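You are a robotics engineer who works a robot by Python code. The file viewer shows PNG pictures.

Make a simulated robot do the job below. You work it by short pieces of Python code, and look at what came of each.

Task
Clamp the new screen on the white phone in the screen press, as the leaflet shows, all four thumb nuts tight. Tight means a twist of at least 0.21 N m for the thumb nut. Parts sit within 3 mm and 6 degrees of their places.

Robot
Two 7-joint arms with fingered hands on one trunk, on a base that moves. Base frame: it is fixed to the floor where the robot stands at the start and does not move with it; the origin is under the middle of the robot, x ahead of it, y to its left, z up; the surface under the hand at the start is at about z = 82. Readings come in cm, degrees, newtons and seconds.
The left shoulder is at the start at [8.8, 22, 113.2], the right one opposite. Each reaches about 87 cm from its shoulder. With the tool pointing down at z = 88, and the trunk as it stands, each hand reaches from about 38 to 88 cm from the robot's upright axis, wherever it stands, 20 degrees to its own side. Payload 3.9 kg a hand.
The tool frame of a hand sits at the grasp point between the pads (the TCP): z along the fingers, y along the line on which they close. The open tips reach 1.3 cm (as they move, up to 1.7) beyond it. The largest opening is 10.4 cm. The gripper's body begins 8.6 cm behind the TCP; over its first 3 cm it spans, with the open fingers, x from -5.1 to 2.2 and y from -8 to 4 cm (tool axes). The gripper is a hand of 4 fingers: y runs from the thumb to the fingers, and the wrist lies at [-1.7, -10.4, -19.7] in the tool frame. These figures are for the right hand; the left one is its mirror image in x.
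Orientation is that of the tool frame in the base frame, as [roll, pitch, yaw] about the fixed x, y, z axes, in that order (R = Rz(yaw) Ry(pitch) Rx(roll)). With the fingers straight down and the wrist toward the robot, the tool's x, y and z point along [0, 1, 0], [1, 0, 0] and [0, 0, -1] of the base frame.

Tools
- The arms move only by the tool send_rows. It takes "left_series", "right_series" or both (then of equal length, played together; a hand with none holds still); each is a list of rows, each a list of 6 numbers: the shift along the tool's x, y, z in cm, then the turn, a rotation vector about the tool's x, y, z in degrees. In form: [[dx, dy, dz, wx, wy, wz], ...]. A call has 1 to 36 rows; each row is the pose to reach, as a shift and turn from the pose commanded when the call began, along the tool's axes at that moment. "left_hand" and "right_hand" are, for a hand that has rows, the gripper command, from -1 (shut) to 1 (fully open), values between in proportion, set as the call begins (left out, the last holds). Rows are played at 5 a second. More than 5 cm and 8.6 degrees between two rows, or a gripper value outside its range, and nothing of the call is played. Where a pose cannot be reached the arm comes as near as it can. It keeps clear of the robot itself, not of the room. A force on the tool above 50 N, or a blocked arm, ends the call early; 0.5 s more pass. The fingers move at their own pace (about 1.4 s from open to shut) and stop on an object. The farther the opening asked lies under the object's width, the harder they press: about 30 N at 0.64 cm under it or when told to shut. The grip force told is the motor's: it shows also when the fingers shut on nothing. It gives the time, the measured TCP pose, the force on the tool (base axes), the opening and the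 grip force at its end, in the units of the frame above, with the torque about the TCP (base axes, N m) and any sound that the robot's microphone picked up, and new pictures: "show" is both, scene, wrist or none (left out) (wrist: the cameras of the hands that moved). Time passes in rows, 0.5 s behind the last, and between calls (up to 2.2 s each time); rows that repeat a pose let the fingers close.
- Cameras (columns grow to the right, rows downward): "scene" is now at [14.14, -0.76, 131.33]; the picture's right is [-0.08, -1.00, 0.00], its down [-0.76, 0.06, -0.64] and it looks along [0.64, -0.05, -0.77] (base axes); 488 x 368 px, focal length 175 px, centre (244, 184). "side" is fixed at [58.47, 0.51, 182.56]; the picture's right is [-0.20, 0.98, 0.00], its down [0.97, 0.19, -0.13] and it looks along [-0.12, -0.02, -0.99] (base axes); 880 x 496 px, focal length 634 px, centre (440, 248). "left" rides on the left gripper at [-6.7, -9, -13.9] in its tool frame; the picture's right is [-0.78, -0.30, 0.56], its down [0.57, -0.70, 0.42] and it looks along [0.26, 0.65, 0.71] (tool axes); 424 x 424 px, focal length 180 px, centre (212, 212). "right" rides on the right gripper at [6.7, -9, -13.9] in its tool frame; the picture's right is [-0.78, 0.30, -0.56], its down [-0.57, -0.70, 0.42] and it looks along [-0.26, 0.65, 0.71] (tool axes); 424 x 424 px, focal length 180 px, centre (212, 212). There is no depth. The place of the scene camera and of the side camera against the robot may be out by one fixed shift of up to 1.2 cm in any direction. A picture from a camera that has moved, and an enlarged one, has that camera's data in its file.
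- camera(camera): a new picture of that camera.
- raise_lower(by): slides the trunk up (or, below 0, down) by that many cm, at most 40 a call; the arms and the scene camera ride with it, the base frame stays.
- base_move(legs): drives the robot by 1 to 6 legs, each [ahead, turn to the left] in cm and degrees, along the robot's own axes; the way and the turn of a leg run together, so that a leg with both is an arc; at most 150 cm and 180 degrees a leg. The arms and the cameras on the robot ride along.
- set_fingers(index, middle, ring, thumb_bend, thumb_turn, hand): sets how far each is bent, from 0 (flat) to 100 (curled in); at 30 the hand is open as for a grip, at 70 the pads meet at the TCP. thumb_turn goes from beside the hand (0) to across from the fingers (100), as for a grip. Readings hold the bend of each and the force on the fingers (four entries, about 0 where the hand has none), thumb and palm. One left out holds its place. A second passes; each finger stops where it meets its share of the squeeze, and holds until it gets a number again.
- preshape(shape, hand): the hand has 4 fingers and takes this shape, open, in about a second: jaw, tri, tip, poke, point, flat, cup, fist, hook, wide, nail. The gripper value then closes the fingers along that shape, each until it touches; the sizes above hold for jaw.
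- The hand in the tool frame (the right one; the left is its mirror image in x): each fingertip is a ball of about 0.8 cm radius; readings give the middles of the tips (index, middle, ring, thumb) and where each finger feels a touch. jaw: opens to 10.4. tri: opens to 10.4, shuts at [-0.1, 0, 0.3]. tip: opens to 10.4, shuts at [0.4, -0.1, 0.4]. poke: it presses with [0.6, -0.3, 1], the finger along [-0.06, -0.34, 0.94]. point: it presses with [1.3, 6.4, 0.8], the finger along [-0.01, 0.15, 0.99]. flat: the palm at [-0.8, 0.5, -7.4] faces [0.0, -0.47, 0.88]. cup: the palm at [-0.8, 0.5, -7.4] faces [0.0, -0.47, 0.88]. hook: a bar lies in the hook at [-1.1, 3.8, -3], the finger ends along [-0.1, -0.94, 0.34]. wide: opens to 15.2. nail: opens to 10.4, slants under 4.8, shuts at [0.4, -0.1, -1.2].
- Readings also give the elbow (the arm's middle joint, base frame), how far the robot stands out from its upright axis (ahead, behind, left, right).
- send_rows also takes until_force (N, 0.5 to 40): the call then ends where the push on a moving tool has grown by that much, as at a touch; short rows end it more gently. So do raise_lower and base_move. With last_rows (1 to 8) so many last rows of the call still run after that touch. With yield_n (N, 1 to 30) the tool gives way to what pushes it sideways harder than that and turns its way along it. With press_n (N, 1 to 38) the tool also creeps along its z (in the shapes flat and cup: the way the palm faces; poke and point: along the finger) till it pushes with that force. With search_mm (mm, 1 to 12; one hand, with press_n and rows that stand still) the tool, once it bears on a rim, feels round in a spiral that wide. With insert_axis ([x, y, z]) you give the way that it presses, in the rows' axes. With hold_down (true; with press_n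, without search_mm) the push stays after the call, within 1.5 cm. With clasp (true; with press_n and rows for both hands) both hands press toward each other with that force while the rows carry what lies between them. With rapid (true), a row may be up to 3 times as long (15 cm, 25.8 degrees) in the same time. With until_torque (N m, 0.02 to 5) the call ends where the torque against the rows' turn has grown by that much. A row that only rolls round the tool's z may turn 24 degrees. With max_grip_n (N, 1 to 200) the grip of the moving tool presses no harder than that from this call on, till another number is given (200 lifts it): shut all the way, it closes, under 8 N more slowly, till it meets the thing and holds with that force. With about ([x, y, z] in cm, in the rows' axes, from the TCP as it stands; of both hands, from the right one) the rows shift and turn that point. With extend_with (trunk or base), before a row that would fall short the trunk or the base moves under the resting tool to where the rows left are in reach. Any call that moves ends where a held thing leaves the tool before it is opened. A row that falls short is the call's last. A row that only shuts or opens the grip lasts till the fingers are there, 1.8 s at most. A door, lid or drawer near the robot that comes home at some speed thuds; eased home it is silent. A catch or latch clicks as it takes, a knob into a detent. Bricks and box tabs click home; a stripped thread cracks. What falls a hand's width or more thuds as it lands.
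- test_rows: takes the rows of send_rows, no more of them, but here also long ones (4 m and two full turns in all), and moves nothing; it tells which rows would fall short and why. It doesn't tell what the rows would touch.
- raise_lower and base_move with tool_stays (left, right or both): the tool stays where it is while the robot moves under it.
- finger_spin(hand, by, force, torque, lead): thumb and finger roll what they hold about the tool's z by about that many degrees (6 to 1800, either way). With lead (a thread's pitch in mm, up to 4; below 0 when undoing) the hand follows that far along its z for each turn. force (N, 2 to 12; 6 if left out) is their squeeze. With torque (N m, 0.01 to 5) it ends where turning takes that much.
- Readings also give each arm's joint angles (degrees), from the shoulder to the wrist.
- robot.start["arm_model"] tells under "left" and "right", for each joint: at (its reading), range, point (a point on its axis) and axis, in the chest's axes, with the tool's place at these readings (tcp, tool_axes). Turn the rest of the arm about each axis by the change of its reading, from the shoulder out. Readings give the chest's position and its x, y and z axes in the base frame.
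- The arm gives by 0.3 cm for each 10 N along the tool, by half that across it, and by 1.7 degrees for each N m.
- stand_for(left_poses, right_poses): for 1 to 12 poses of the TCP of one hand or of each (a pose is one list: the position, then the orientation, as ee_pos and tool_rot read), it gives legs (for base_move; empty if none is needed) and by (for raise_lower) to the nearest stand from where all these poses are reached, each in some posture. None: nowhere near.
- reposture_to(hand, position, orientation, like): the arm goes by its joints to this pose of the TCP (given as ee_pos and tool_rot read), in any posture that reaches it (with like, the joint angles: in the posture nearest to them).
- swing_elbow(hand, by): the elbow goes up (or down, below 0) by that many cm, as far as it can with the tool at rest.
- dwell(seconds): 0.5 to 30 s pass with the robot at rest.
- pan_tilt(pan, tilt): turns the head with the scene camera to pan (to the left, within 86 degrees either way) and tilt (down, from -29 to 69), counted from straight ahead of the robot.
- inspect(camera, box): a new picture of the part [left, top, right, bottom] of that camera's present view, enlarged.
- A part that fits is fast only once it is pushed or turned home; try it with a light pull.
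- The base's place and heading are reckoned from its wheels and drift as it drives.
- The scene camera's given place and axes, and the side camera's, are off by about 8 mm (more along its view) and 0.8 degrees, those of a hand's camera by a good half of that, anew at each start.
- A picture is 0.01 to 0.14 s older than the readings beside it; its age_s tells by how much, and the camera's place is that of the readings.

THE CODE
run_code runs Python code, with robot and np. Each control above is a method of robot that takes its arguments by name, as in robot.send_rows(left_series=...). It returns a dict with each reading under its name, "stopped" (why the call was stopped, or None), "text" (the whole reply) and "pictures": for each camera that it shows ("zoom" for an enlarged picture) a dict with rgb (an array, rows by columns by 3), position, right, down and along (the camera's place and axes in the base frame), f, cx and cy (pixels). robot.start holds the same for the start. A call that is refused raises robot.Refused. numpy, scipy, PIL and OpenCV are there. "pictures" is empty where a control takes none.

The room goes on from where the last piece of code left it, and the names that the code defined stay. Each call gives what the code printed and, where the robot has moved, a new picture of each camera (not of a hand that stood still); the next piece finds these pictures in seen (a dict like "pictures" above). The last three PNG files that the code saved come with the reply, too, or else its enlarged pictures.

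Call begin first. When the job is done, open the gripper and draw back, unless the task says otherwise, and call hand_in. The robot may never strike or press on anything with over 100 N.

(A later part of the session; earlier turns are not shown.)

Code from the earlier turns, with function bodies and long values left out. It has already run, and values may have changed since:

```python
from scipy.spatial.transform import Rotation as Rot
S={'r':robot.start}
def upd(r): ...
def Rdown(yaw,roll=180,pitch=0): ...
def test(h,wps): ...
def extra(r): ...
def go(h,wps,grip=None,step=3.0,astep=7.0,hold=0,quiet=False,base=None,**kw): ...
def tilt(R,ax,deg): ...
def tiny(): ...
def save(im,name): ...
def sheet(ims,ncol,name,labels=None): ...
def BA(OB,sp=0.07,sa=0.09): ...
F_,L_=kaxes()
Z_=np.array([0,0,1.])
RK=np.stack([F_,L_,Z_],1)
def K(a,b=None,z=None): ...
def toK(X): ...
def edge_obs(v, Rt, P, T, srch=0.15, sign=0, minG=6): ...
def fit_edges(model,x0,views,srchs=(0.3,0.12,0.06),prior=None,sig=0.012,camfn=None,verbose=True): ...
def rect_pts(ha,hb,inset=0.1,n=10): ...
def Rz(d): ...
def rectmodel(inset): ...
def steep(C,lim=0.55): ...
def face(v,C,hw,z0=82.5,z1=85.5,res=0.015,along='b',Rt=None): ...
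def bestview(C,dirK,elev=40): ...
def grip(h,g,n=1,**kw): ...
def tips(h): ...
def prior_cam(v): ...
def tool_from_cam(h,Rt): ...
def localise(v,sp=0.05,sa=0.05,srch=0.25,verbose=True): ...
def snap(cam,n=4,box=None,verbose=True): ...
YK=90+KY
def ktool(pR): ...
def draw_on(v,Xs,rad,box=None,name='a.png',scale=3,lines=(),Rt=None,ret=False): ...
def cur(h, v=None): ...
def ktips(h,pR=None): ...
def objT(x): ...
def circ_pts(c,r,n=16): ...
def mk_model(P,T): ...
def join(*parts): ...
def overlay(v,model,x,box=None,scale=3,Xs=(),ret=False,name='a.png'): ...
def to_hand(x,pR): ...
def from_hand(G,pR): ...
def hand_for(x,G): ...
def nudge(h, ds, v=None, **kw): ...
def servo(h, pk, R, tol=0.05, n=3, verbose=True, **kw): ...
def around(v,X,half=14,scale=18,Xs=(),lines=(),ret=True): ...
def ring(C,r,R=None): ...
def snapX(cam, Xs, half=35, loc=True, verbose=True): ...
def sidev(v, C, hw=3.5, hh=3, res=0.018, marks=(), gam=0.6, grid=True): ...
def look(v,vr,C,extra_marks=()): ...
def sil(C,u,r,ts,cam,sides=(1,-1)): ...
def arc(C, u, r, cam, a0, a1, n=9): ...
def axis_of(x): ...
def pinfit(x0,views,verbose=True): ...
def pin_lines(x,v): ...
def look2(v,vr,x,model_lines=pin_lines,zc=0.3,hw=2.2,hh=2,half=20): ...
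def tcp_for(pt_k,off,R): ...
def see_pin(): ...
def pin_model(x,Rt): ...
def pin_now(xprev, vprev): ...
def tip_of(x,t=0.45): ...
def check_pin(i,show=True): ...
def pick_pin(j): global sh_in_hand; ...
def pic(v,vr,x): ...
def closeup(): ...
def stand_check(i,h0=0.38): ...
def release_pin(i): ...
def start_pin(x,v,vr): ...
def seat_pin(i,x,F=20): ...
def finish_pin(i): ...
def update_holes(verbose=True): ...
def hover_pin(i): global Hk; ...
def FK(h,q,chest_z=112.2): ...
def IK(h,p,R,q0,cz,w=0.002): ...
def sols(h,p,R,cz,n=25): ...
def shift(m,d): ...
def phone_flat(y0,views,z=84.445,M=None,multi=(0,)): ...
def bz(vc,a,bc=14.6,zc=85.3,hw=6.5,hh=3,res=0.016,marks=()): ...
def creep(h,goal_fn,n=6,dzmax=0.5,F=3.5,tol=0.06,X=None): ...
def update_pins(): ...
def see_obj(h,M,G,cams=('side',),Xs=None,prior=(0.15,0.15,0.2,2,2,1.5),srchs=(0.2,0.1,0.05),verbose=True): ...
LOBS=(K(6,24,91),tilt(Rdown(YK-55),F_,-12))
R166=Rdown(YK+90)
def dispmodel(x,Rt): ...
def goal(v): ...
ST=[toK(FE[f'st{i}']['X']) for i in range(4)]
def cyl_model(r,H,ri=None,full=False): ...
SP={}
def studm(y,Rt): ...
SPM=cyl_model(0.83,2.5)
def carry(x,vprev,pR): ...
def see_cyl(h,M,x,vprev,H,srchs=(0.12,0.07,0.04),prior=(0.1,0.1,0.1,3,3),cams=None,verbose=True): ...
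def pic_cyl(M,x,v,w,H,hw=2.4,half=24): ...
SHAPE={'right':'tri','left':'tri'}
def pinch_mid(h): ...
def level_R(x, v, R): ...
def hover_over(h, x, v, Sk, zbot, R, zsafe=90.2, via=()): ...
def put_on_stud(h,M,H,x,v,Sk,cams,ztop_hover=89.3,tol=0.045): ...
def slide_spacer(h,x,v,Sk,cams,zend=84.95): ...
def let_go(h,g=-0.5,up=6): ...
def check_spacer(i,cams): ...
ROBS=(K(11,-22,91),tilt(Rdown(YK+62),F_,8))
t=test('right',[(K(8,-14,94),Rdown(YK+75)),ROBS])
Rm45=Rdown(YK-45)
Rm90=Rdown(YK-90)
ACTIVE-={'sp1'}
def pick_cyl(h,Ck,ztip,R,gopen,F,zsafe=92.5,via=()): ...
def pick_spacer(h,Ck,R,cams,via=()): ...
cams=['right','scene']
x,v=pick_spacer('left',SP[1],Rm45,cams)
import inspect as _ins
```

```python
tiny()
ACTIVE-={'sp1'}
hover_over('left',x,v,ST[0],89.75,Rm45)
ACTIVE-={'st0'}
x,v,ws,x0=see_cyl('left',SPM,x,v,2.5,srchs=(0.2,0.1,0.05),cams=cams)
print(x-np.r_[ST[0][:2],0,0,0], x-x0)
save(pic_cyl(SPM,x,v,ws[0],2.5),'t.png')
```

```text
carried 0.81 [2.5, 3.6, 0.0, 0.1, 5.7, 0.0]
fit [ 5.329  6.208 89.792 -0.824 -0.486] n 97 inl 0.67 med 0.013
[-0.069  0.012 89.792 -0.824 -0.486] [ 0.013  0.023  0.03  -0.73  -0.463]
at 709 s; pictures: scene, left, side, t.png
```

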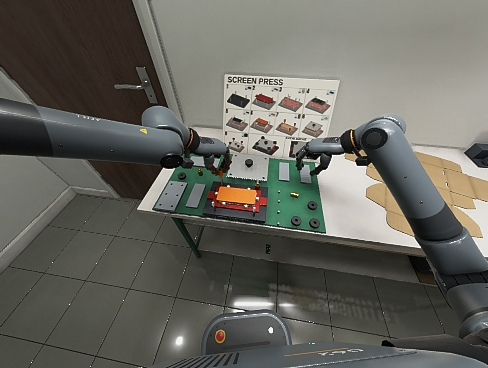

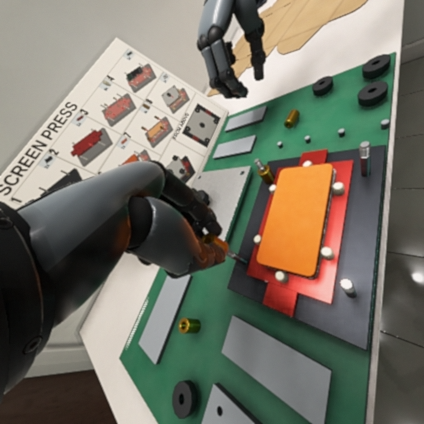

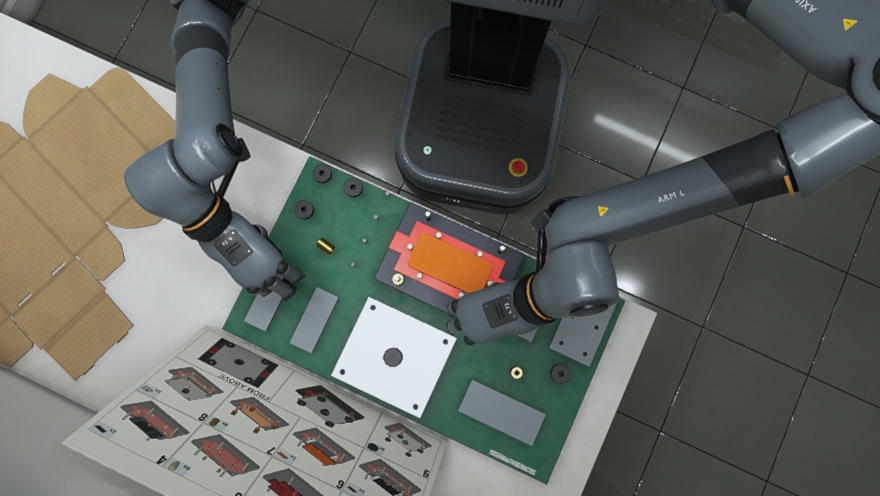

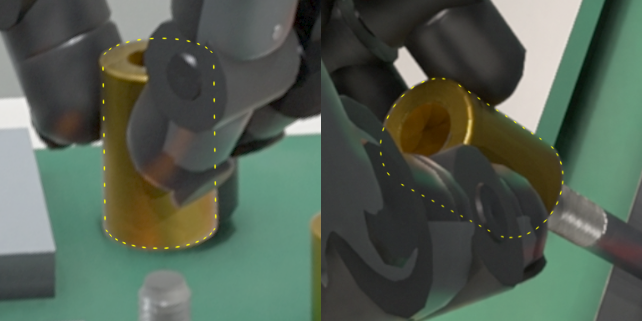

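```python
tiny()
x,v=put_on_stud('left',SPM,2.5,x,v,ST[0],cams)
x,v,ws=slide_spacer('left',x,v,ST[0],cams)
save(pic_cyl(SPM,x,v,ws[0],2.5),'t.png')
```

```text
[ 0.003 -0.005 89.458  0.402  0.203]
   [-0.079 -0.036 89.312  0.137  0.435]
   [ 0.033  0.042 89.268  0.016  0.894]
   [ 0.05  -0.061 89.334  0.19   0.785]
   [-0.055 -0.042 89.335  1.599 -0.023]
   [-0.019 -0.022 89.292  1.553 -0.256]
   [ 0.057 -0.013 88.596  1.344  0.115] False [0.7, 0.5, 0.5]
   [ 0.069  0.042 87.87  -0.866 -0.549] False [0.2, 0.0, -0.2]
   [-0.086  0.012 86.716 -0.027 -0.213] False [0.4, -0.5, -0.4]
   [-0.047 -0.081 85.56   0.697 -0.009] False [-0.1, 0.1, -0.2]
   [-0.004 -0.065 84.85   0.769  0.571] False [-0.3, 0.6, 0.5]
at 721 s; pictures: scene, left, side, t.png
```

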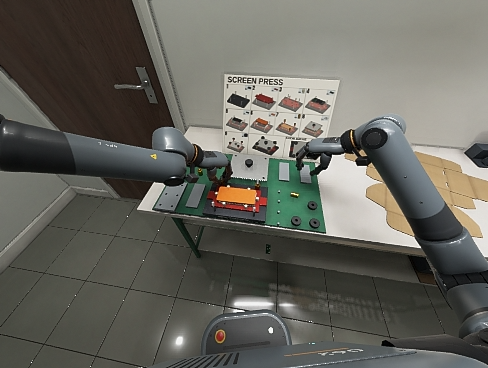

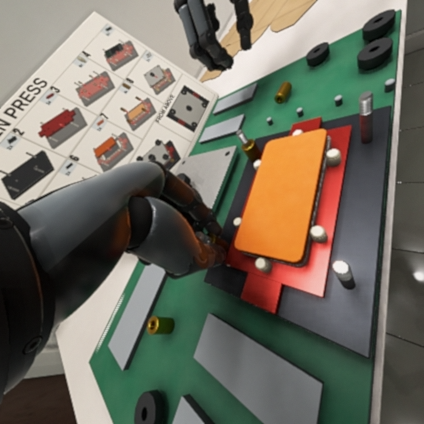

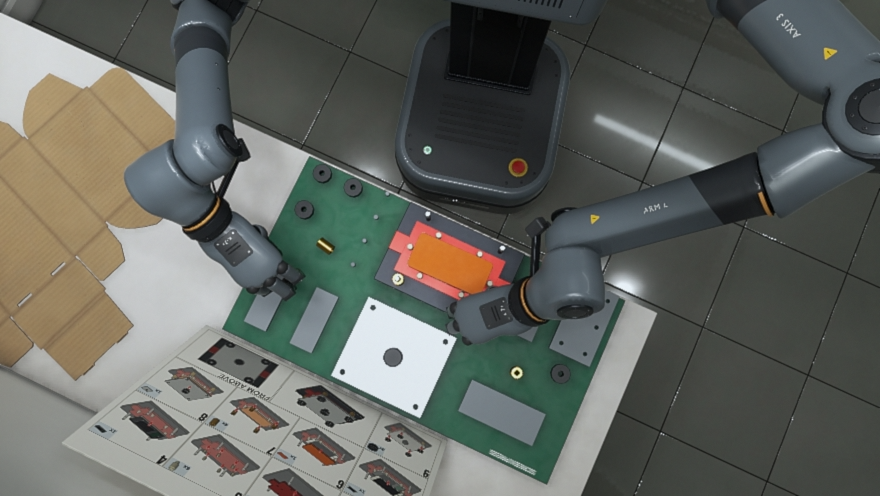

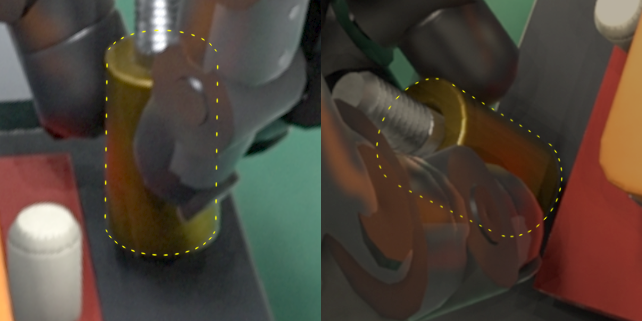

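```python
tiny()
r=nudge('left',[[0,0,-0.15]],step=0.1,hold=1,until_force=2.5,quiet=True); print(r['stopped'],r['left_ft_force'])
let_go('left')
ims=check_spacer(0,['right','left','scene'])
save(sheet(ims,3) if False else np.hstack(ims),'t.png')
```

```text
None [-0.4, 0.2, -0.1]
   >> left joints allow a turn about the tool's z of: [0.0, 0.0]
up None
fit [ 5.422  6.189 84.437 -0.236 -0.031] n 131 inl 0.90 med 0.011
at 726 s; pictures: scene, left, side, t.png
```

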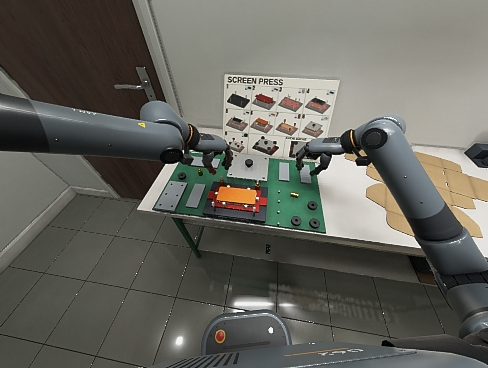

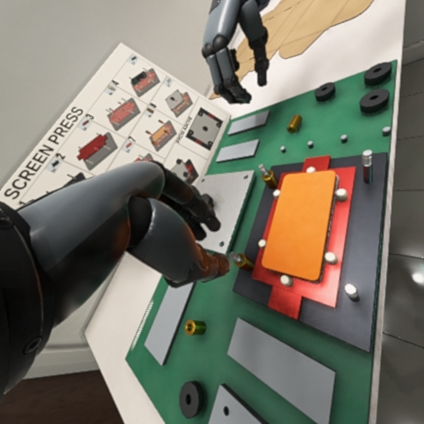

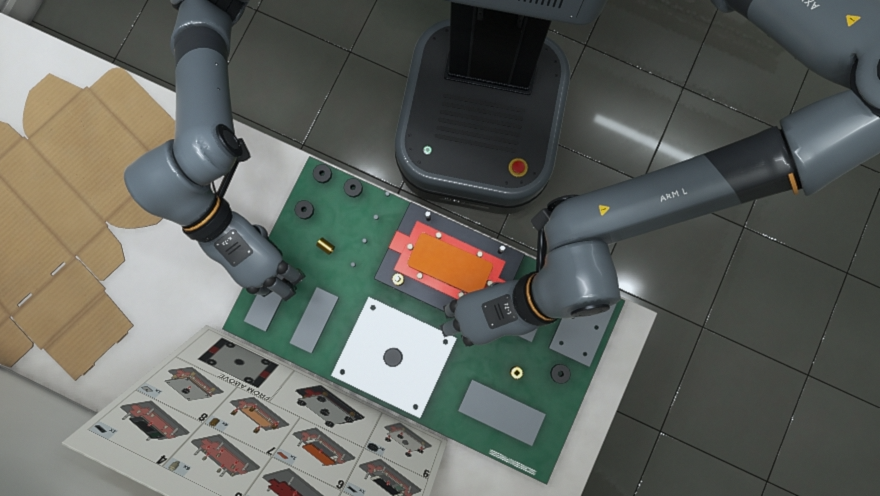

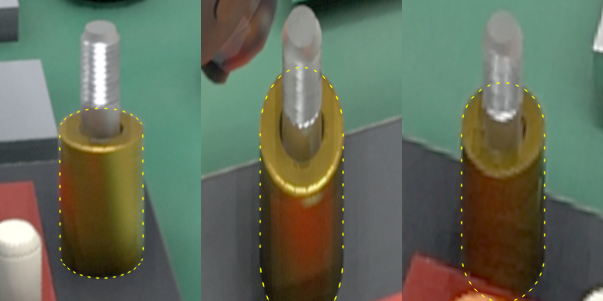

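```python
tiny()
ACTIVE|={'st0'}
ACTIVE-={'sp0'}
print(SP[0], ST[2])
for nm,R in (('m90',Rm90),('p45',Rdown(YK+45)),('m45',Rm45),('p90',R166)):
    print(nm, test('left',[(K(ST[2][0],ST[2][1],92),R),(K(ST[2][0],ST[2][1],86),R)])[:200])
x,v=pick_spacer('left',SP[0],Rm45,cams)
```

```text
[10.538 16.118 82.856  2.547  0.828] [-5.398  6.197 88.994]
m90 every row is in reach
left fingertips at the last pose, as now bent (base frame): [[43.8, 5.8, 85.4], [45.7, 5.2, 85.5], [48.2, 7.5, 91.3], [45.6, 9.7, 85.6]]
p45 every row is in reach
left fingertips at the last pose, as now bent (base frame): [[47.3, 7.8, 85.4], [46.4, 9.6, 85.5], [43.0, 9.7, 91.3], [43.2, 6.4, 85.6]]
m45 every row is in reach
left fingertips at the last pose, as now bent (base frame): [[45.4, 5.4, 85.4], [47.2, 6.3, 85.5], [47.3, 9.7, 91.3], [44.0, 9.4, 85.6]]
p90 every row is in reach
left fingertips at the last pose, as now bent (base frame): [[46.5, 9.3, 85.4], [44.6, 9.8, 85.5], [42.1, 7.6, 91.3], [44.6, 5.4, 85.6]]
opening 2.94 [[-0.88, 2.31, 0.39], [1.13, 2.33, 0.5], [0.03, -2.4, 0.33]]
before pinch [-0.068 -0.075  0.047]
pinch 0.8 [2.8, 3.4, 0.0, 0.0, 5.6, 0.1] [[-0.88, 1.21, 0.38], [1.12, 1.1, 0.41], [0.12, -1.28, 0.27]] [0.11, 0.08, 0.06]
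fit [10.544 16.119] n 22 inl 0.77 med 0.011
fit [10.52  16.15  83.204  2.708  0.099] n 77 inl 0.75 med 0.009
   drift [-0.081  0.005 -0.007  2.702  0.105] [2.9, 3.5, 0.1, 0.0, 5.4, 0.0]
fit [10.543 16.186 83.201  2.656 -0.642] n 87 inl 0.68 med 0.011
   drift [ 0.024  0.034 -0.009 -0.048 -0.736] [2.6, 4.3, 0.0, 0.0, 5.6, 0.1]
at 742 s; pictures: scene, left, side, t.png
```

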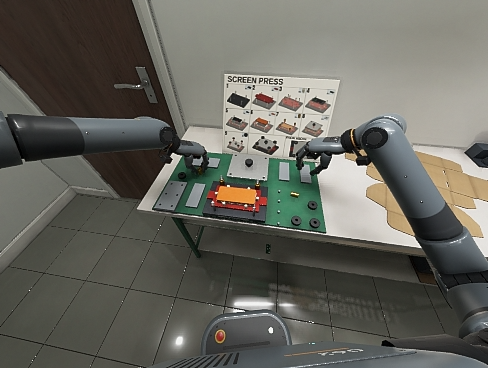

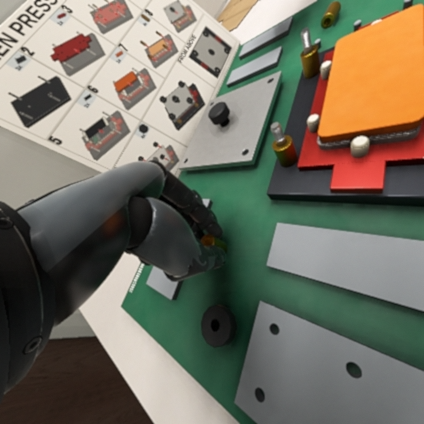

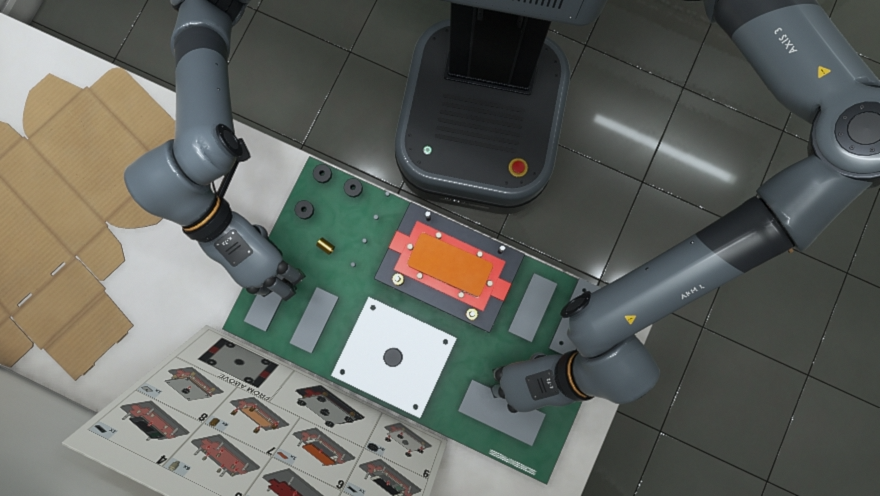

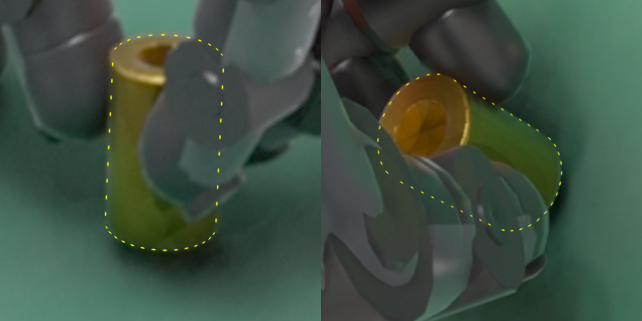

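```python
tiny()
Rm100=Rdown(YK-100)
print(test('left',[(K(ST[2][0],ST[2][1],92),Rm100),(K(ST[2][0],ST[2][1],86),Rm100)])[:200])
hover_over('left',x,v,ST[2],89.75,Rm100)
ACTIVE-={'st2'}
x,v,ws,x0=see_cyl('left',SPM,x,v,2.5,srchs=(0.2,0.1,0.05),cams=cams)
print(x-np.r_[ST[2][:2],0,0,0], x-x0, S['r']['left_joints'] if 'left_joints' in S['r'] else [k for k in S['r'] if 'joint' in k])
save(pic_cyl(SPM,x,v,ws[0],2.5),'t.png')
```

```text
every row is in reach
left fingertips at the last pose, as now bent (base frame): [[43.9, 6.8, 85.6], [45.7, 6.1, 85.6], [48.0, 6.7, 92.4], [45.7, 8.7, 85.7]]
carried 0.75 [2.8, 4.0, 0.0, 0.0, 5.6, 0.1]
fit [-5.408  6.378 89.65  -0.289  1.299] n 89 inl 0.79 med 0.010
[-0.01   0.181 89.65  -0.289  1.299] [ 0.035 -0.01   0.041 -0.368  1.585] ['left_joint angles', 'right_joint angles', "left joints allow a turn about the tool's z of", "right joints allow a turn about the tool's z of"]
at 746 s; pictures: scene, left, side, t.png
```

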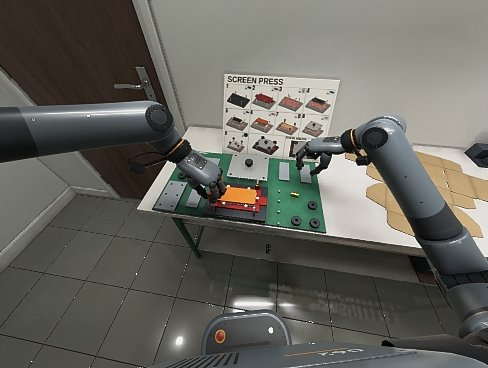

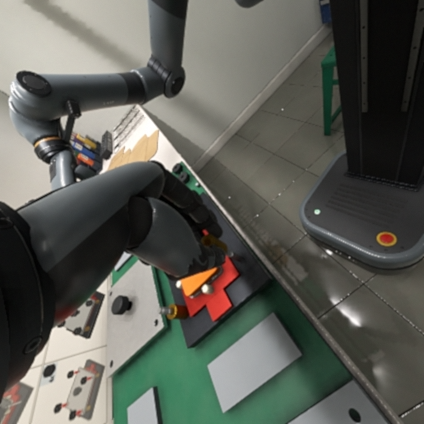

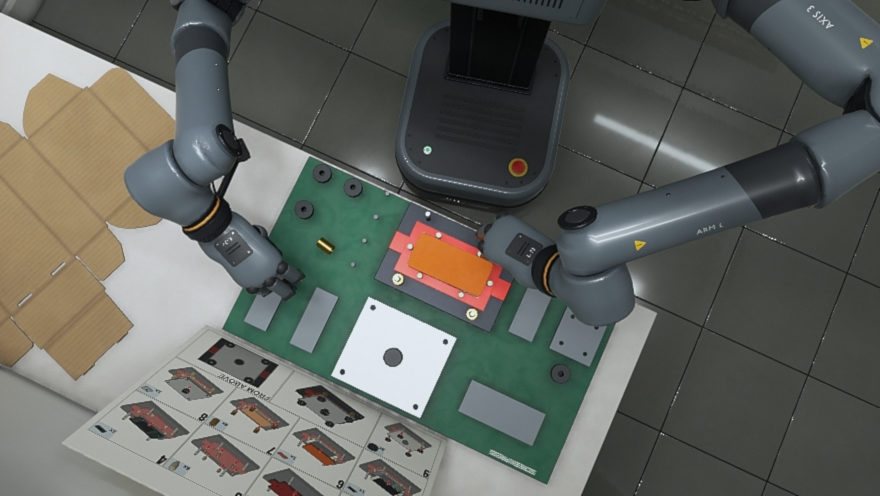

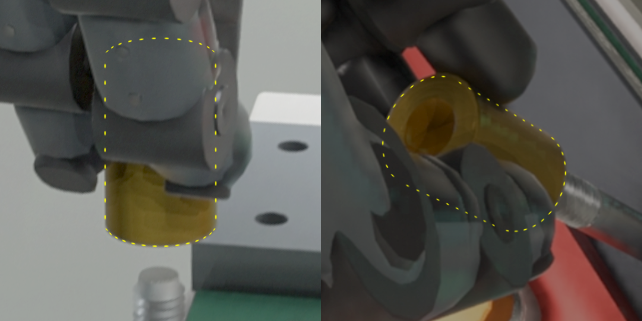

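```python
tiny()
x,v=put_on_stud('left',SPM,2.5,x,v,ST[2],cams)
x,v,ws=slide_spacer('left',x,v,ST[2],cams)
save(pic_cyl(SPM,x,v,ws[0],2.5),'t.png')
```

```text
[-0.061 -0.013 89.423 -0.542  0.497]
   [ 0.051 -0.017 89.393 -0.602  0.379]
   [ 0.073 -0.017 89.259 -0.636  0.214]
   [-0.01  -0.028 89.231 -0.25   0.601]
   [ 0.055 -0.039 88.55   0.188  0.634] False [-1.0, 0.6, -1.1]
   [ 0.004 -0.065 87.858 -0.989  1.266] False [0.2, -0.2, 0.0]
   [-0.044 -0.019 86.688 -0.676  1.365] False [0.1, -0.2, -0.3]
   [-0.01  -0.049 85.456 -0.022  0.166] False [0.8, 0.7, 0.4]
   [ 0.018 -0.052 84.922  0.324  0.014] False [-1.0, 1.3, -0.6]
at 756 s; pictures: scene, left, side, t.png
```

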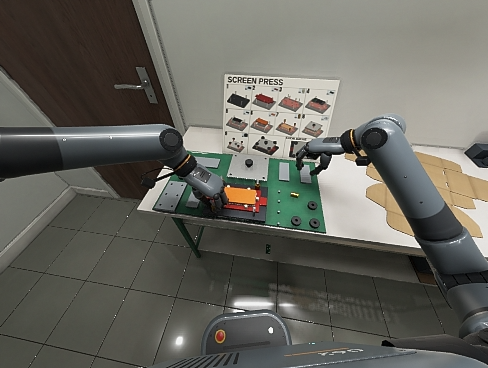

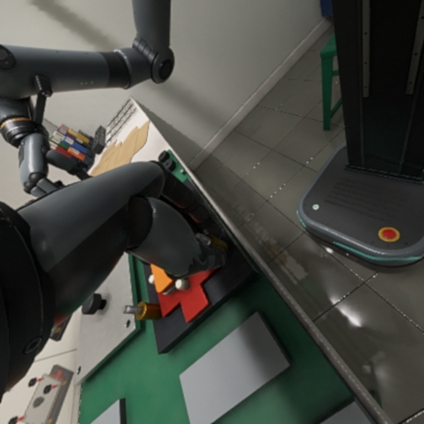

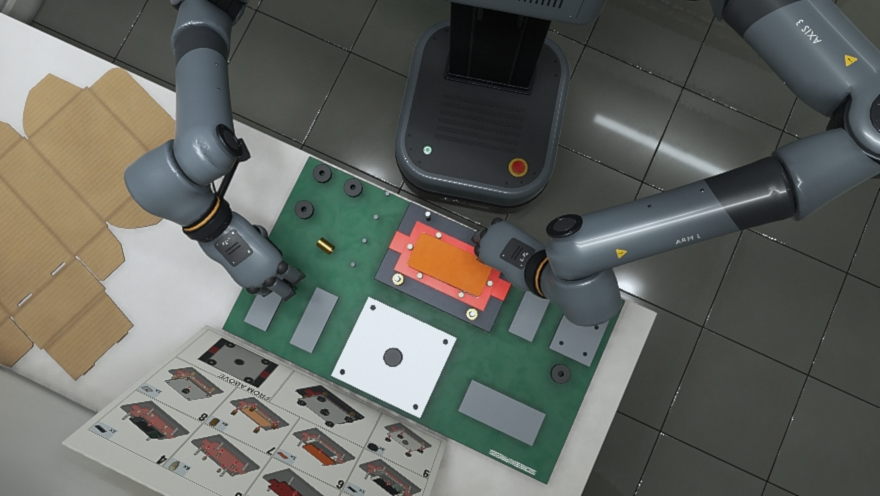

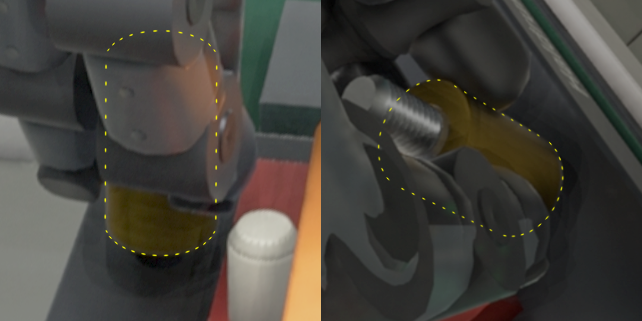

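```python
tiny()
r=nudge('left',[[0,0,-0.2]],step=0.1,hold=1,until_force=2.5,quiet=True); print(r['stopped'],r['left_ft_force'])
r=grip('left',-0.64,4); extra(r); print(r['left_opening'],r['left_finger forces'])
r=nudge('left',[[0,0,1],[0,0,6]],step=0.8,hold=1,until_force=4,quiet=True); print('up',r['stopped'])
ims=check_spacer(2,['right','left','scene'])
save(np.hstack(ims),'t.png')
```

```text
None [0.9, 1.1, -0.7]
   >> left joints allow a turn about the tool's z of: [150.0, -30.0]
1.74 [0.0, 0.0, 0.0, 0.0, 0.0, 0.1]
up None
fit [-5.371  6.128 84.442  0.31   0.565] n 122 inl 0.73 med 0.013
at 762 s; pictures: scene, left, side, t.png
```

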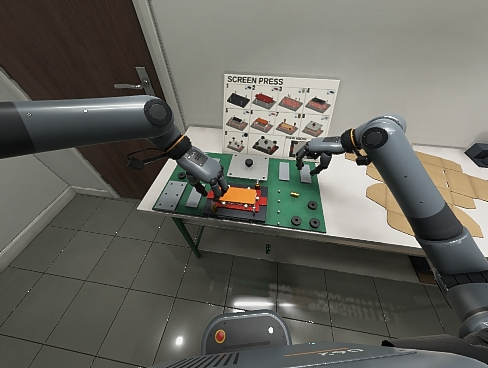

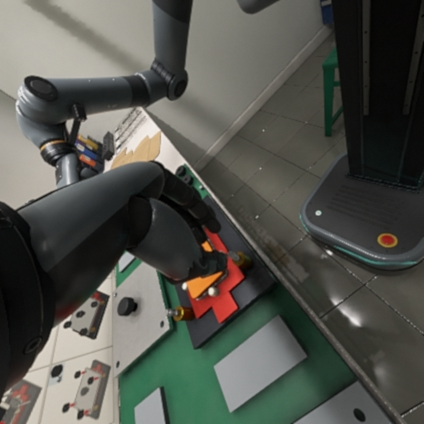

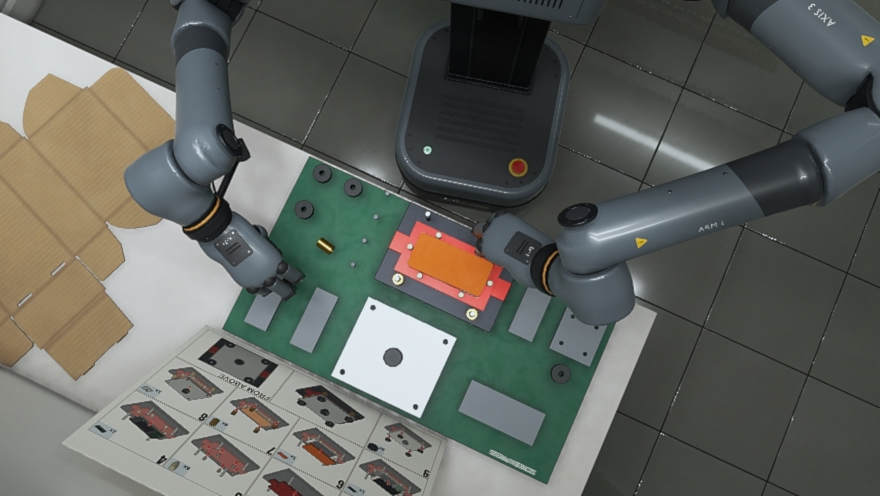

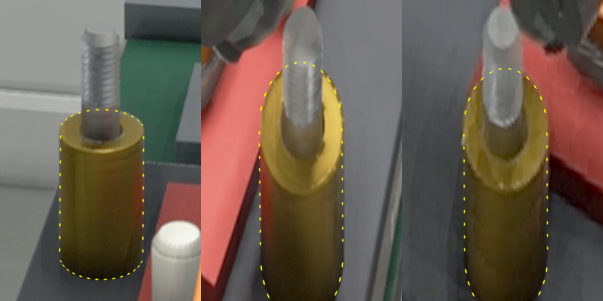

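```python
tiny()
ACTIVE|={'st2'}
c=cur('left')
wp=[(np.r_[c[0][:2],95],c[1]),(LOBS[0]+[0,0,3],LOBS[1]),LOBS]
print(test('left',wp)[:100])
r=go('left',wp,base=c,hold=2,quiet=True); print(r['stopped'])
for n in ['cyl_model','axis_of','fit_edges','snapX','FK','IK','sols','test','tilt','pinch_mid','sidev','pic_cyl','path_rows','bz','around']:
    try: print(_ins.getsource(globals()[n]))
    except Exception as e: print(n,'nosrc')
print([ (j['range']) for j in robot.start['arm_model']['right']['joints']] if 'joints' in robot.start['arm_model']['right'] else robot.start['arm_model']['right'])
print(S['r']['right_joint angles'],S['r']['left_joint angles'])
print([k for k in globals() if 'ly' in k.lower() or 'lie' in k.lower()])
```

```text
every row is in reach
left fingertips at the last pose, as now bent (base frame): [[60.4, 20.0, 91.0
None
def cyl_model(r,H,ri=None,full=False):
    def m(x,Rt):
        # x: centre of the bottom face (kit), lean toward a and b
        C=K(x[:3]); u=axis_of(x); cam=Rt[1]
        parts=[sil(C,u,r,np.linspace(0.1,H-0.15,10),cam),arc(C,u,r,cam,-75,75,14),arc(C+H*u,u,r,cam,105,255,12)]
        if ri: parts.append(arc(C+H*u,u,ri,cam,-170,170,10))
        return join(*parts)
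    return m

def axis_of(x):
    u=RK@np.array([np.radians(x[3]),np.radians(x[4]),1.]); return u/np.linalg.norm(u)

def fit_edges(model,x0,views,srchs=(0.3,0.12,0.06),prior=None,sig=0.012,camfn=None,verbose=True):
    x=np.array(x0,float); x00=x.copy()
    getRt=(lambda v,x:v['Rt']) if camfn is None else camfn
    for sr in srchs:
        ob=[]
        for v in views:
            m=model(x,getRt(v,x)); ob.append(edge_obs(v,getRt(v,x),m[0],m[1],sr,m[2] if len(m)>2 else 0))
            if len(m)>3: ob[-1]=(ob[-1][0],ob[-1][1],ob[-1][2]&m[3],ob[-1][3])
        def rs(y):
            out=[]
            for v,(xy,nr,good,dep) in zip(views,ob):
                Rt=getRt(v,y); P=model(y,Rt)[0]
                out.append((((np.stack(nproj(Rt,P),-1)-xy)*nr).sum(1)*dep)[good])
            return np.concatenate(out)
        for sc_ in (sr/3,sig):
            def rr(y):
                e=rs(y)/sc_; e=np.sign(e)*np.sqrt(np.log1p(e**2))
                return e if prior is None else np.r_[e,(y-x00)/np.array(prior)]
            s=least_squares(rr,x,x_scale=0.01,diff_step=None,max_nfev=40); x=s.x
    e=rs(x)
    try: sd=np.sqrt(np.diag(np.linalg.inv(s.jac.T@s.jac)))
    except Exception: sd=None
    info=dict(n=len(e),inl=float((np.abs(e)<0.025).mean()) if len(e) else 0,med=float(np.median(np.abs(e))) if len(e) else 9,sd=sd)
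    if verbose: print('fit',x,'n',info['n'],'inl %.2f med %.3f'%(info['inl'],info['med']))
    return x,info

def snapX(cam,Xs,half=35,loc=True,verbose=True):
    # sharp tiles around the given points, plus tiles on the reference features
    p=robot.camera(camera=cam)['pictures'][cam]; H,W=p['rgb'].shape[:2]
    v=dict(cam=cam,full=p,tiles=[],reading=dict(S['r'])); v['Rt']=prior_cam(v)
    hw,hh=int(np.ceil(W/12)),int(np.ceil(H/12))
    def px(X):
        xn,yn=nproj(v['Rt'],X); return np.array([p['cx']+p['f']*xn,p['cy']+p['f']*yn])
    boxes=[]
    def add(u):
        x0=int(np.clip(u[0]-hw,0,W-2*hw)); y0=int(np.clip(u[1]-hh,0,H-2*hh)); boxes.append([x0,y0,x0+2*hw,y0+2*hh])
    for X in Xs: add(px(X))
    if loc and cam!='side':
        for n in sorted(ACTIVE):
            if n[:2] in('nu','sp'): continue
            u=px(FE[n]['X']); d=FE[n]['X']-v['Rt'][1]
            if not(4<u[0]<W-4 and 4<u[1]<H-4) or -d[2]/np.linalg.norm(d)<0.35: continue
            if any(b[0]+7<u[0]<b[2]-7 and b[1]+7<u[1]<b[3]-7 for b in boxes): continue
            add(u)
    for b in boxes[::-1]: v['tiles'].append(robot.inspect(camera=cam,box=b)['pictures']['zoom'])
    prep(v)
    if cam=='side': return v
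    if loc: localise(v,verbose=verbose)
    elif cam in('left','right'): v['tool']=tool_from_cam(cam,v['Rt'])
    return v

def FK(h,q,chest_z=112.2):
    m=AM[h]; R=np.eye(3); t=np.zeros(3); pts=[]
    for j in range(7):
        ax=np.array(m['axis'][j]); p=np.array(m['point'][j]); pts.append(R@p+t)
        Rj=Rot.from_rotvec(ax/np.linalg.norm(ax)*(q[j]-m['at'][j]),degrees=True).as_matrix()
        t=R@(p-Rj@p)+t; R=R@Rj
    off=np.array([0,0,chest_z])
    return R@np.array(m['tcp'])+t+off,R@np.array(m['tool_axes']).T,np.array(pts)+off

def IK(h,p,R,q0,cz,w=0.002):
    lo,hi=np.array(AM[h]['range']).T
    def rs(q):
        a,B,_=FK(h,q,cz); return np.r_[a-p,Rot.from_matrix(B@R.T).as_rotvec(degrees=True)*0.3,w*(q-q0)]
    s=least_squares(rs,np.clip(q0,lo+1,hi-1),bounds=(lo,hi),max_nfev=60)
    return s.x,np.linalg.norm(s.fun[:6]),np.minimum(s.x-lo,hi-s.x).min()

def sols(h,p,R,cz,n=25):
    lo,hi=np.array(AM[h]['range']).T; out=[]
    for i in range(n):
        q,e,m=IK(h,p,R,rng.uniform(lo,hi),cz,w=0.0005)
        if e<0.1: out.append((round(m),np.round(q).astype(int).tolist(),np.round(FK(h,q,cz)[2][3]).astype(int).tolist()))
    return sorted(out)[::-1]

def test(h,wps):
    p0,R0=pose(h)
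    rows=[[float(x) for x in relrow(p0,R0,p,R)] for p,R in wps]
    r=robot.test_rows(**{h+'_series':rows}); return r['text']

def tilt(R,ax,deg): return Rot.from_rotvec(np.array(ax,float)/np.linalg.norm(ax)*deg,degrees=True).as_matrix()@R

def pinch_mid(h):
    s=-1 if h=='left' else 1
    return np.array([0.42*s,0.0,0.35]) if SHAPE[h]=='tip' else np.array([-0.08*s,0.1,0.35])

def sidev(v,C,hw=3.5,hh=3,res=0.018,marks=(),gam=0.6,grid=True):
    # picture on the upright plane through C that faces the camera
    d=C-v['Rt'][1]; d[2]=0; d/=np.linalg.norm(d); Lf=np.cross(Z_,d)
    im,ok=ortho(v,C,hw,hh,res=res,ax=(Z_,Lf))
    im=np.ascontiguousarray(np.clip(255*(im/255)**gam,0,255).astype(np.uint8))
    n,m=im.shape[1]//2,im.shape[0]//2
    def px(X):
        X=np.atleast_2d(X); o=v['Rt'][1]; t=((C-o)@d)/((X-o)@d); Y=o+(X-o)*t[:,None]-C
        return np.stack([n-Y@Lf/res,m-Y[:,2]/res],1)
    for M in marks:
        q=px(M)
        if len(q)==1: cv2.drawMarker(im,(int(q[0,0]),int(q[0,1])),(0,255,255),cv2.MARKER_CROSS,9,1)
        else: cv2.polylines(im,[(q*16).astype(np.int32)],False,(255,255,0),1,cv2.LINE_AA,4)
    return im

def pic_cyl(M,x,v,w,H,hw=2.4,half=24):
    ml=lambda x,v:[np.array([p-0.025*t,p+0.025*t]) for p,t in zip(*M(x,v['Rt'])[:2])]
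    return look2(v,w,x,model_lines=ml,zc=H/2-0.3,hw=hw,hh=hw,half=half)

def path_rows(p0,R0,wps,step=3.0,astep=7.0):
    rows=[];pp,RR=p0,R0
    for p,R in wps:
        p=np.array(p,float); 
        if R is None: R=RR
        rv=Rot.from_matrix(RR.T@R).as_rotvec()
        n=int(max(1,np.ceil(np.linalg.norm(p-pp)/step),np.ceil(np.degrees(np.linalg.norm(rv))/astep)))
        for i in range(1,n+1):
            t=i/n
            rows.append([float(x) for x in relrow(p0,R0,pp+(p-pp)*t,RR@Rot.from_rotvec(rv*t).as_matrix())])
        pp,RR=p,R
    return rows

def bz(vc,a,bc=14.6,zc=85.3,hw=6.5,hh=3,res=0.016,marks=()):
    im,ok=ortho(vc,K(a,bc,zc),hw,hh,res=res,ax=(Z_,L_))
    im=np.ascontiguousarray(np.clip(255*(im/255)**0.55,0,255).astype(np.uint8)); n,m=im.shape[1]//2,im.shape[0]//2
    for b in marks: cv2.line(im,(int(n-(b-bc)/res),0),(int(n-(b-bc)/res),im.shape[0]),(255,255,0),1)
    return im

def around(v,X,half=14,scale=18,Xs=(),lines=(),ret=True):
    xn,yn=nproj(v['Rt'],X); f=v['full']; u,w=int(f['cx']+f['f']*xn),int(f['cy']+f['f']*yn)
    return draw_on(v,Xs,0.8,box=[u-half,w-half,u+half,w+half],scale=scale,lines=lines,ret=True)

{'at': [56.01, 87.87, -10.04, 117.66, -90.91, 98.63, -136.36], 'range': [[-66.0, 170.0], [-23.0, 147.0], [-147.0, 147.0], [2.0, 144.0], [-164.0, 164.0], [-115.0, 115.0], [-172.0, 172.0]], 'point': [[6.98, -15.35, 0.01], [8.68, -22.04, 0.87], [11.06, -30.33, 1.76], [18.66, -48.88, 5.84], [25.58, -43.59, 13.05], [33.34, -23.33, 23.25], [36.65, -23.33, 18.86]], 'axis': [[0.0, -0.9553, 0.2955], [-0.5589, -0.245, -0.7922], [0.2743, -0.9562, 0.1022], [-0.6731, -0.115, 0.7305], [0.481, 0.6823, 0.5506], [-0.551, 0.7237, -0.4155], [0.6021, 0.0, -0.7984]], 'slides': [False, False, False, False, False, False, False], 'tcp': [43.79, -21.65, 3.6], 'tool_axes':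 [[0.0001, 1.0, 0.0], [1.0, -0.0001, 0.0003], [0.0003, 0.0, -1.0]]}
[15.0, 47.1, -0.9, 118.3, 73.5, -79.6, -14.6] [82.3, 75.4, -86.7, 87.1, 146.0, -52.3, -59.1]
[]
at 764 s; pictures: scene, left, side, t.png
```

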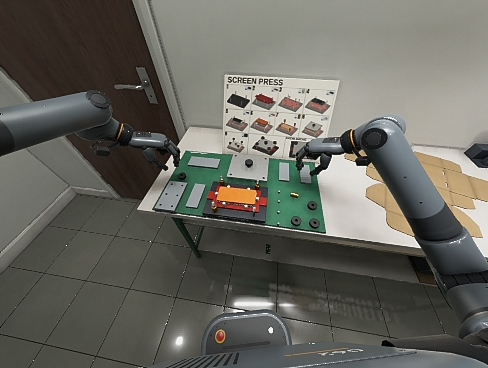

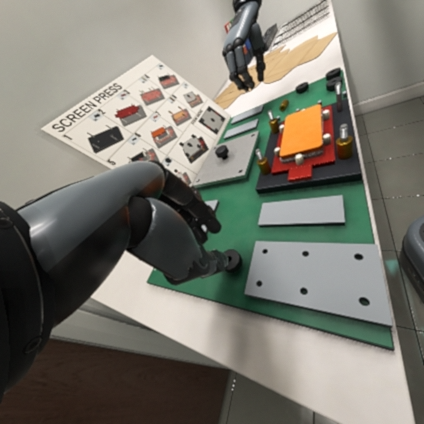

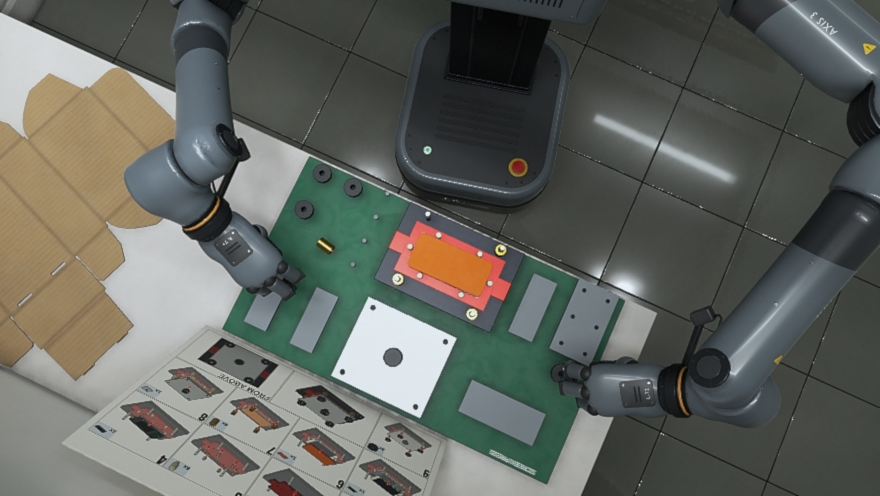

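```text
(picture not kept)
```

```python
tiny()
def Rh(psi,up=1):
    z=RK@np.array([np.cos(np.radians(psi)),np.sin(np.radians(psi)),0]); xx=up*Z_; return np.stack([xx,np.cross(z,xx),z],1)
print([ (k,S['r'][k]) for k in S['r'] if 'chest' in k])
cz=112.2
q0=np.array(S['r']['right_joint angles'])
Rpk=Rdown(YK-11)
print(test('right',[(K(5.28,-19.22,90),Rpk),(K(5.28,-19.22,84.2),Rpk)]))
q1,e,m=IK('right',K(5.28,-19.22,84.2),Rpk,q0,cz); print(np.round(q1),e,m)
for psi in (110,90,70,50,30):
    for zz in (90.5,87):
        q,e,m=IK('right',K(-5.4,-6.2,zz),Rh(psi),q1,cz)
        P=FK('right',q,cz)[2]
        print(psi,zz,np.round(q),round(e,2),round(m),'elbow',np.round(toK(P[3])),'w5',np.round(toK(P[5])),'w6',np.round(toK(P[6])))
    print('   ',test('right',[(K(5.28,-19.22,88),Rpk),(K(2,-19.22,96),Rh(79)),(K(-5.4,-6.2,92),Rh(psi)),(K(-5.4,-6.2,87),Rh(psi))])[:330].replace('\n',' | '))
```

```text
[('chest position', [-0.16, -0.13, 112.36]), ('chest axes', [[1.0, 0.0, 0.0002], [0.0, 1.0, 0.0], [-0.0002, 0.0, 1.0]])]
every row is in reach
right fingertips at the last pose, as now bent (base frame): [[52.0, -20.0, 83.6], [51.1, -21.9, 83.6], [47.8, -22.4, 89.4], [47.8, -19.1, 83.7]]
[   9.   28.  -29.  128.   -2. -102.   60.] 0.0023414683179668024 12.647848593412192
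110 90.5 [-20. -14.   2. 132.  72. -77.  22.] 0.0 9 elbow [-43. -26.  85.] w5 [ -8. -28.  89.] w6 [ -7. -23.  89.]
110 87 [-21. -15.   4. 127.  74. -78.  16.] 0.0 8 elbow [-44. -26.  85.] w5 [ -8. -28.  85.] w6 [ -7. -23.  85.]
    right hand would fall short: row 2, 3, 4 (row 2: the arm would meet the robot's body; short by 4.3 cm and 47.0 degrees; another posture of the arm reaches the last pose; with extend_with the robot looks for a place from which the rows are in reach) | right fingertips at the last pose, as now bent (base frame): [[44.5, -4.2, 87.7],
90 90.5 [-26.  34. -30. 138.  34.  -8.  71.] 0.0 6 elbow [-43. -48.  89.] w5 [-16. -26.  89.] w6 [-13. -21.  89.]
90 87 [-25.  37. -33. 132.  29.  -0.  76.] 0.0 12 elbow [-42. -49.  90.] w5 [-16. -26.  85.] w6 [-13. -21.  85.]
    right hand would fall short: row 2, 3, 4 (row 2: the arm would meet the robot's body; short by 4.3 cm and 47.0 degrees; another posture of the arm reaches the last pose; with extend_with the robot looks for a place from which the rows are in reach) | right fingertips at the last pose, as now bent (base frame): [[44.6, -4.9, 87.7],
70 90.5 [-44.   3. -37. 138.  10.  -9.  62.] 0.0 6 elbow [-54. -34.  90.] w5 [-22. -21.  89.] w6 [-17. -18.  89.]
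70 87 [-43.   5. -35. 132.  14.  -4.  61.] 0.0 12 elbow [-54. -35.  89.] w5 [-22. -21.  85.] w6 [-17. -18.  85.]
    right hand would fall short: row 2, 3, 4 (row 2: the arm would meet the robot's body; short by 4.3 cm and 47.0 degrees; another posture of the arm reaches the last pose; with extend_with the robot looks for a place from which the rows are in reach) | right fingertips at the last pose, as now bent (base frame): [[44.4, -5.6, 87.7],
50 90.5 [-30.  18. -44. 125. -90. -38. 172.] 1.33 0 elbow [-48. -41.  87.] w5 [-26. -14.  91.] w6 [-21. -13.  90.]
50 87 [-32.  17. -43. 122. -90. -37. 172.] 2.39 0 elbow [-48. -40.  87.] w5 [-26. -14.  89.] w6 [-20. -13.  88.]
    right hand would fall short: row 2, 3, 4 (row 2: the arm would meet the robot's body; short by 4.3 cm and 47.0 degrees; another posture of the arm reaches the last pose; with extend_with the robot looks for a place from which the rows are in reach) | right fingertips at the last pose, as now bent (base frame): [[44.0, -6.2, 87.7],
30 90.5 [-14.  16. -58. 116. -90. -76. 172.] 1.09 0 elbow [-40. -38.  84.] w5 [-28.  -7.  90.] w6 [-22.  -8.  90.]
30 87 [-16.  15. -57. 112. -90. -74. 172.] 2.3 0 elbow [-41. -38.  84.] w5 [-28.  -7.  88.] w6 [-22.  -7.  88.]
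    right hand would fall short: row 2, 3, 4 (row 2: the arm would meet the robot's body; short by 4.3 cm and 47.0 degrees; another posture of the arm reaches the last pose; with extend_with the robot looks for a place from which the rows are in reach) | right fingertips at the last pose, as now bent (base frame): [[43.4, -6.7, 87.7],
at 764 s; pictures: scene, side, t.png
```

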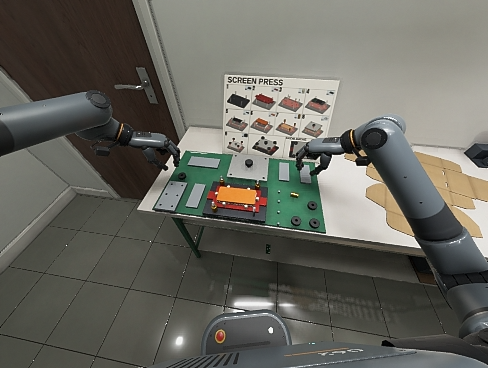

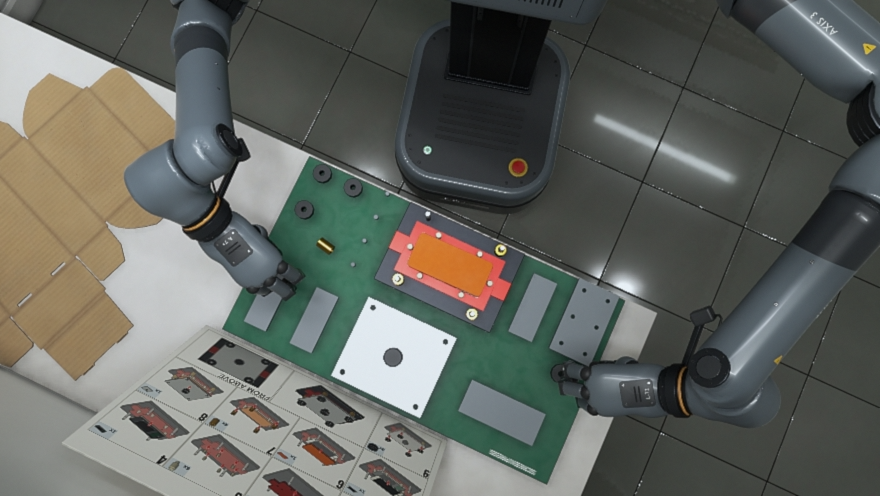

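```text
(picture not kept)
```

```python
tiny()
for cz in (125,135):
    print('cz',cz)
    q1,e,m=IK('right',K(5.28,-19.22,84.2),Rpk,q0,cz); print(np.round(q1),round(e,2),round(m))
    for psi in (90,75,60):
        q=q1.copy(); worst=99; emax=0
        wps=[(K(5.28,-19.22,90),Rpk),(K(0,-14,94),Rh(79)),(K(-5.4,-6.2,92),Rh(psi)),(K(-5.4,-6.2,88.5),Rh(psi))]
        pp,RR=K(5.28,-19.22,84.2),Rpk
        for p,R in wps:
            rv=Rot.from_matrix(RR.T@R).as_rotvec()
            for t in np.linspace(0.2,1,5):
                q,e,m=IK('right',pp+(p-pp)*t,RR@Rot.from_rotvec(rv*t).as_matrix(),q,cz); worst=min(worst,m); emax=max(emax,e)
            pp,RR=p,R
        P=FK('right',q,cz)[2]
        print(psi,np.round(q),round(emax,2),round(worst),'elbow',np.round(P[3]),'w5',np.round(P[5]),'w6',np.round(P[6]))
def rpy(R): return Rot.from_matrix(R).as_euler('xyz',degrees=True).tolist()
for psi in (90,75,60,45):
    r=robot.stand_for(right_poses=[K(5.28,-19.22,84.2).tolist()+rpy(Rpk),K(-5.4,-6.2,92).tolist()+rpy(Rh(psi)),K(-5.4,-6.2,88.5).tolist()+rpy(Rh(psi))]); print(psi,r['text'][:200])
print(S['r']['text'])
```

```text
cz 125
[ -2.  22. -31. 113. -14. -81.  60.] 0.0 31
90 [-14.  41. -46. 113.  42.  19.  66.] 0.0 12 elbow [  2. -40. 102.] w5 [ 27. -21.  87.] w6 [ 32. -18.  87.]
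75 [-29.  21. -36. 114.  38.  14.  53.] 0.0 12 elbow [ -6. -30. 100.] w5 [ 24. -17.  87.] w6 [ 29. -15.  87.]
60 [-39.   3. -35. 113.  33.  17.  43.] 0.0 12 elbow [-10. -20. 101.] w5 [ 21. -12.  87.] w6 [ 27. -11.  87.]
cz 135
[ -5.  16. -31.  97. -21. -65.  64.] 0.0 39
90 [ -8.  31. -51.  85.  27.  34.  80.] 0.0 28 elbow [  4. -35. 109.] w5 [ 27. -21.  87.] w6 [ 32. -18.  87.]
75 [-20.  18. -41.  88.  28.  31.  67.] 0.0 28 elbow [ -1. -29. 108.] w5 [ 24. -17.  87.] w6 [ 29. -15.  87.]
60 [-28.   3. -34.  88.  28.  33.  55.] 0.0 26 elbow [ -5. -22. 108.] w5 [ 21. -12.  87.] w6 [ 27. -11.  87.]
solution.py:74: UserWarning: Gimbal lock detected. Setting third angle to zero since it is not possible to uniquely determine all angles.
90 legs: []
by: 0.0
75 legs: []
by: 0.0
60 legs: []
by: 10.0
45 legs: []
by: 10.0
clock: 764.3
left_ee_pos: [60.31, 21.96, 91.16]
left_tool_rot: [170.0, 7.0, 20.8]
left_ft_force: [0.4, 0.8, 0.1]
left_mean force: [-0.11, -0.19, -0.38]
left_torque: [0.04, -0.02, 0.02]
left_opening: 1.74
left_gripper_force: 0.2
left_shape: tri
left_bend: [62.0, 62.0, 95.0, 63.0, 100.0]
left_finger forces: [0.1, 0.0, 0.0, 0.0, 0.1, 0.1]
left_fingertips: [[-0.81, 1.77, 0.4], [1.11, 1.67, 0.53], [2.92, -0.7, -5.41], [0.02, -1.73, 0.29]]
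left_joint angles: [82.3, 75.4, -86.7, 87.1, 146.0, -52.3, -59.1]
left_elbow: [26.73, 44.56, 118.88]
right_ee_pos: [54.26, -23.65, 91.06]
right_tool_rot: [172.8, -3.8, 138.7]
right_ft_force: [-0.5, -0.3, -0.2]
right_mean force: [-0.15, 0.03, -0.38]
right_torque: [-0.01, 0.01, 0.0]
right_opening: 2.66
right_gripper_force: 0.0
right_shape: tri
right_bend: [60.0, 59.0, 95.0, 60.0, 100.0]
right_finger forces: [0.0, 0.1, 0.0, 0.0, 0.0, 0.0]
right_fingertips: [[0.97, 2.05, 0.41], [-1.13, 2.12, 0.38], [-3.0, -0.67, -5.39], [-0.04, -2.04, 0.29]]
right_joint angles: [15.0, 47.1, -0.9, 118.3, 73.5, -79.6, -14.6]
right_elbow: [16.99, -42.87, 94.02]
left joints allow a turn about the tool's z of: [130.0, -30.0]
trunk travel left (down, up): [-57.5, 36.5]
robot x, y, heading: [-0.05, 0.26, 0.3]
stands out: [66.5, 23.5, 51.8, 50.8]
chest position: [-0.16, -0.13, 112.36]
chest axes: [[1.0, 0.0, 0.0002], [0.0, 1.0, 0.0], [-0.0002, 0.0, 1.0]]
head pan, tilt: [-4.8, 49.9]
at 764 s; pictures: scene, side, t.png
```

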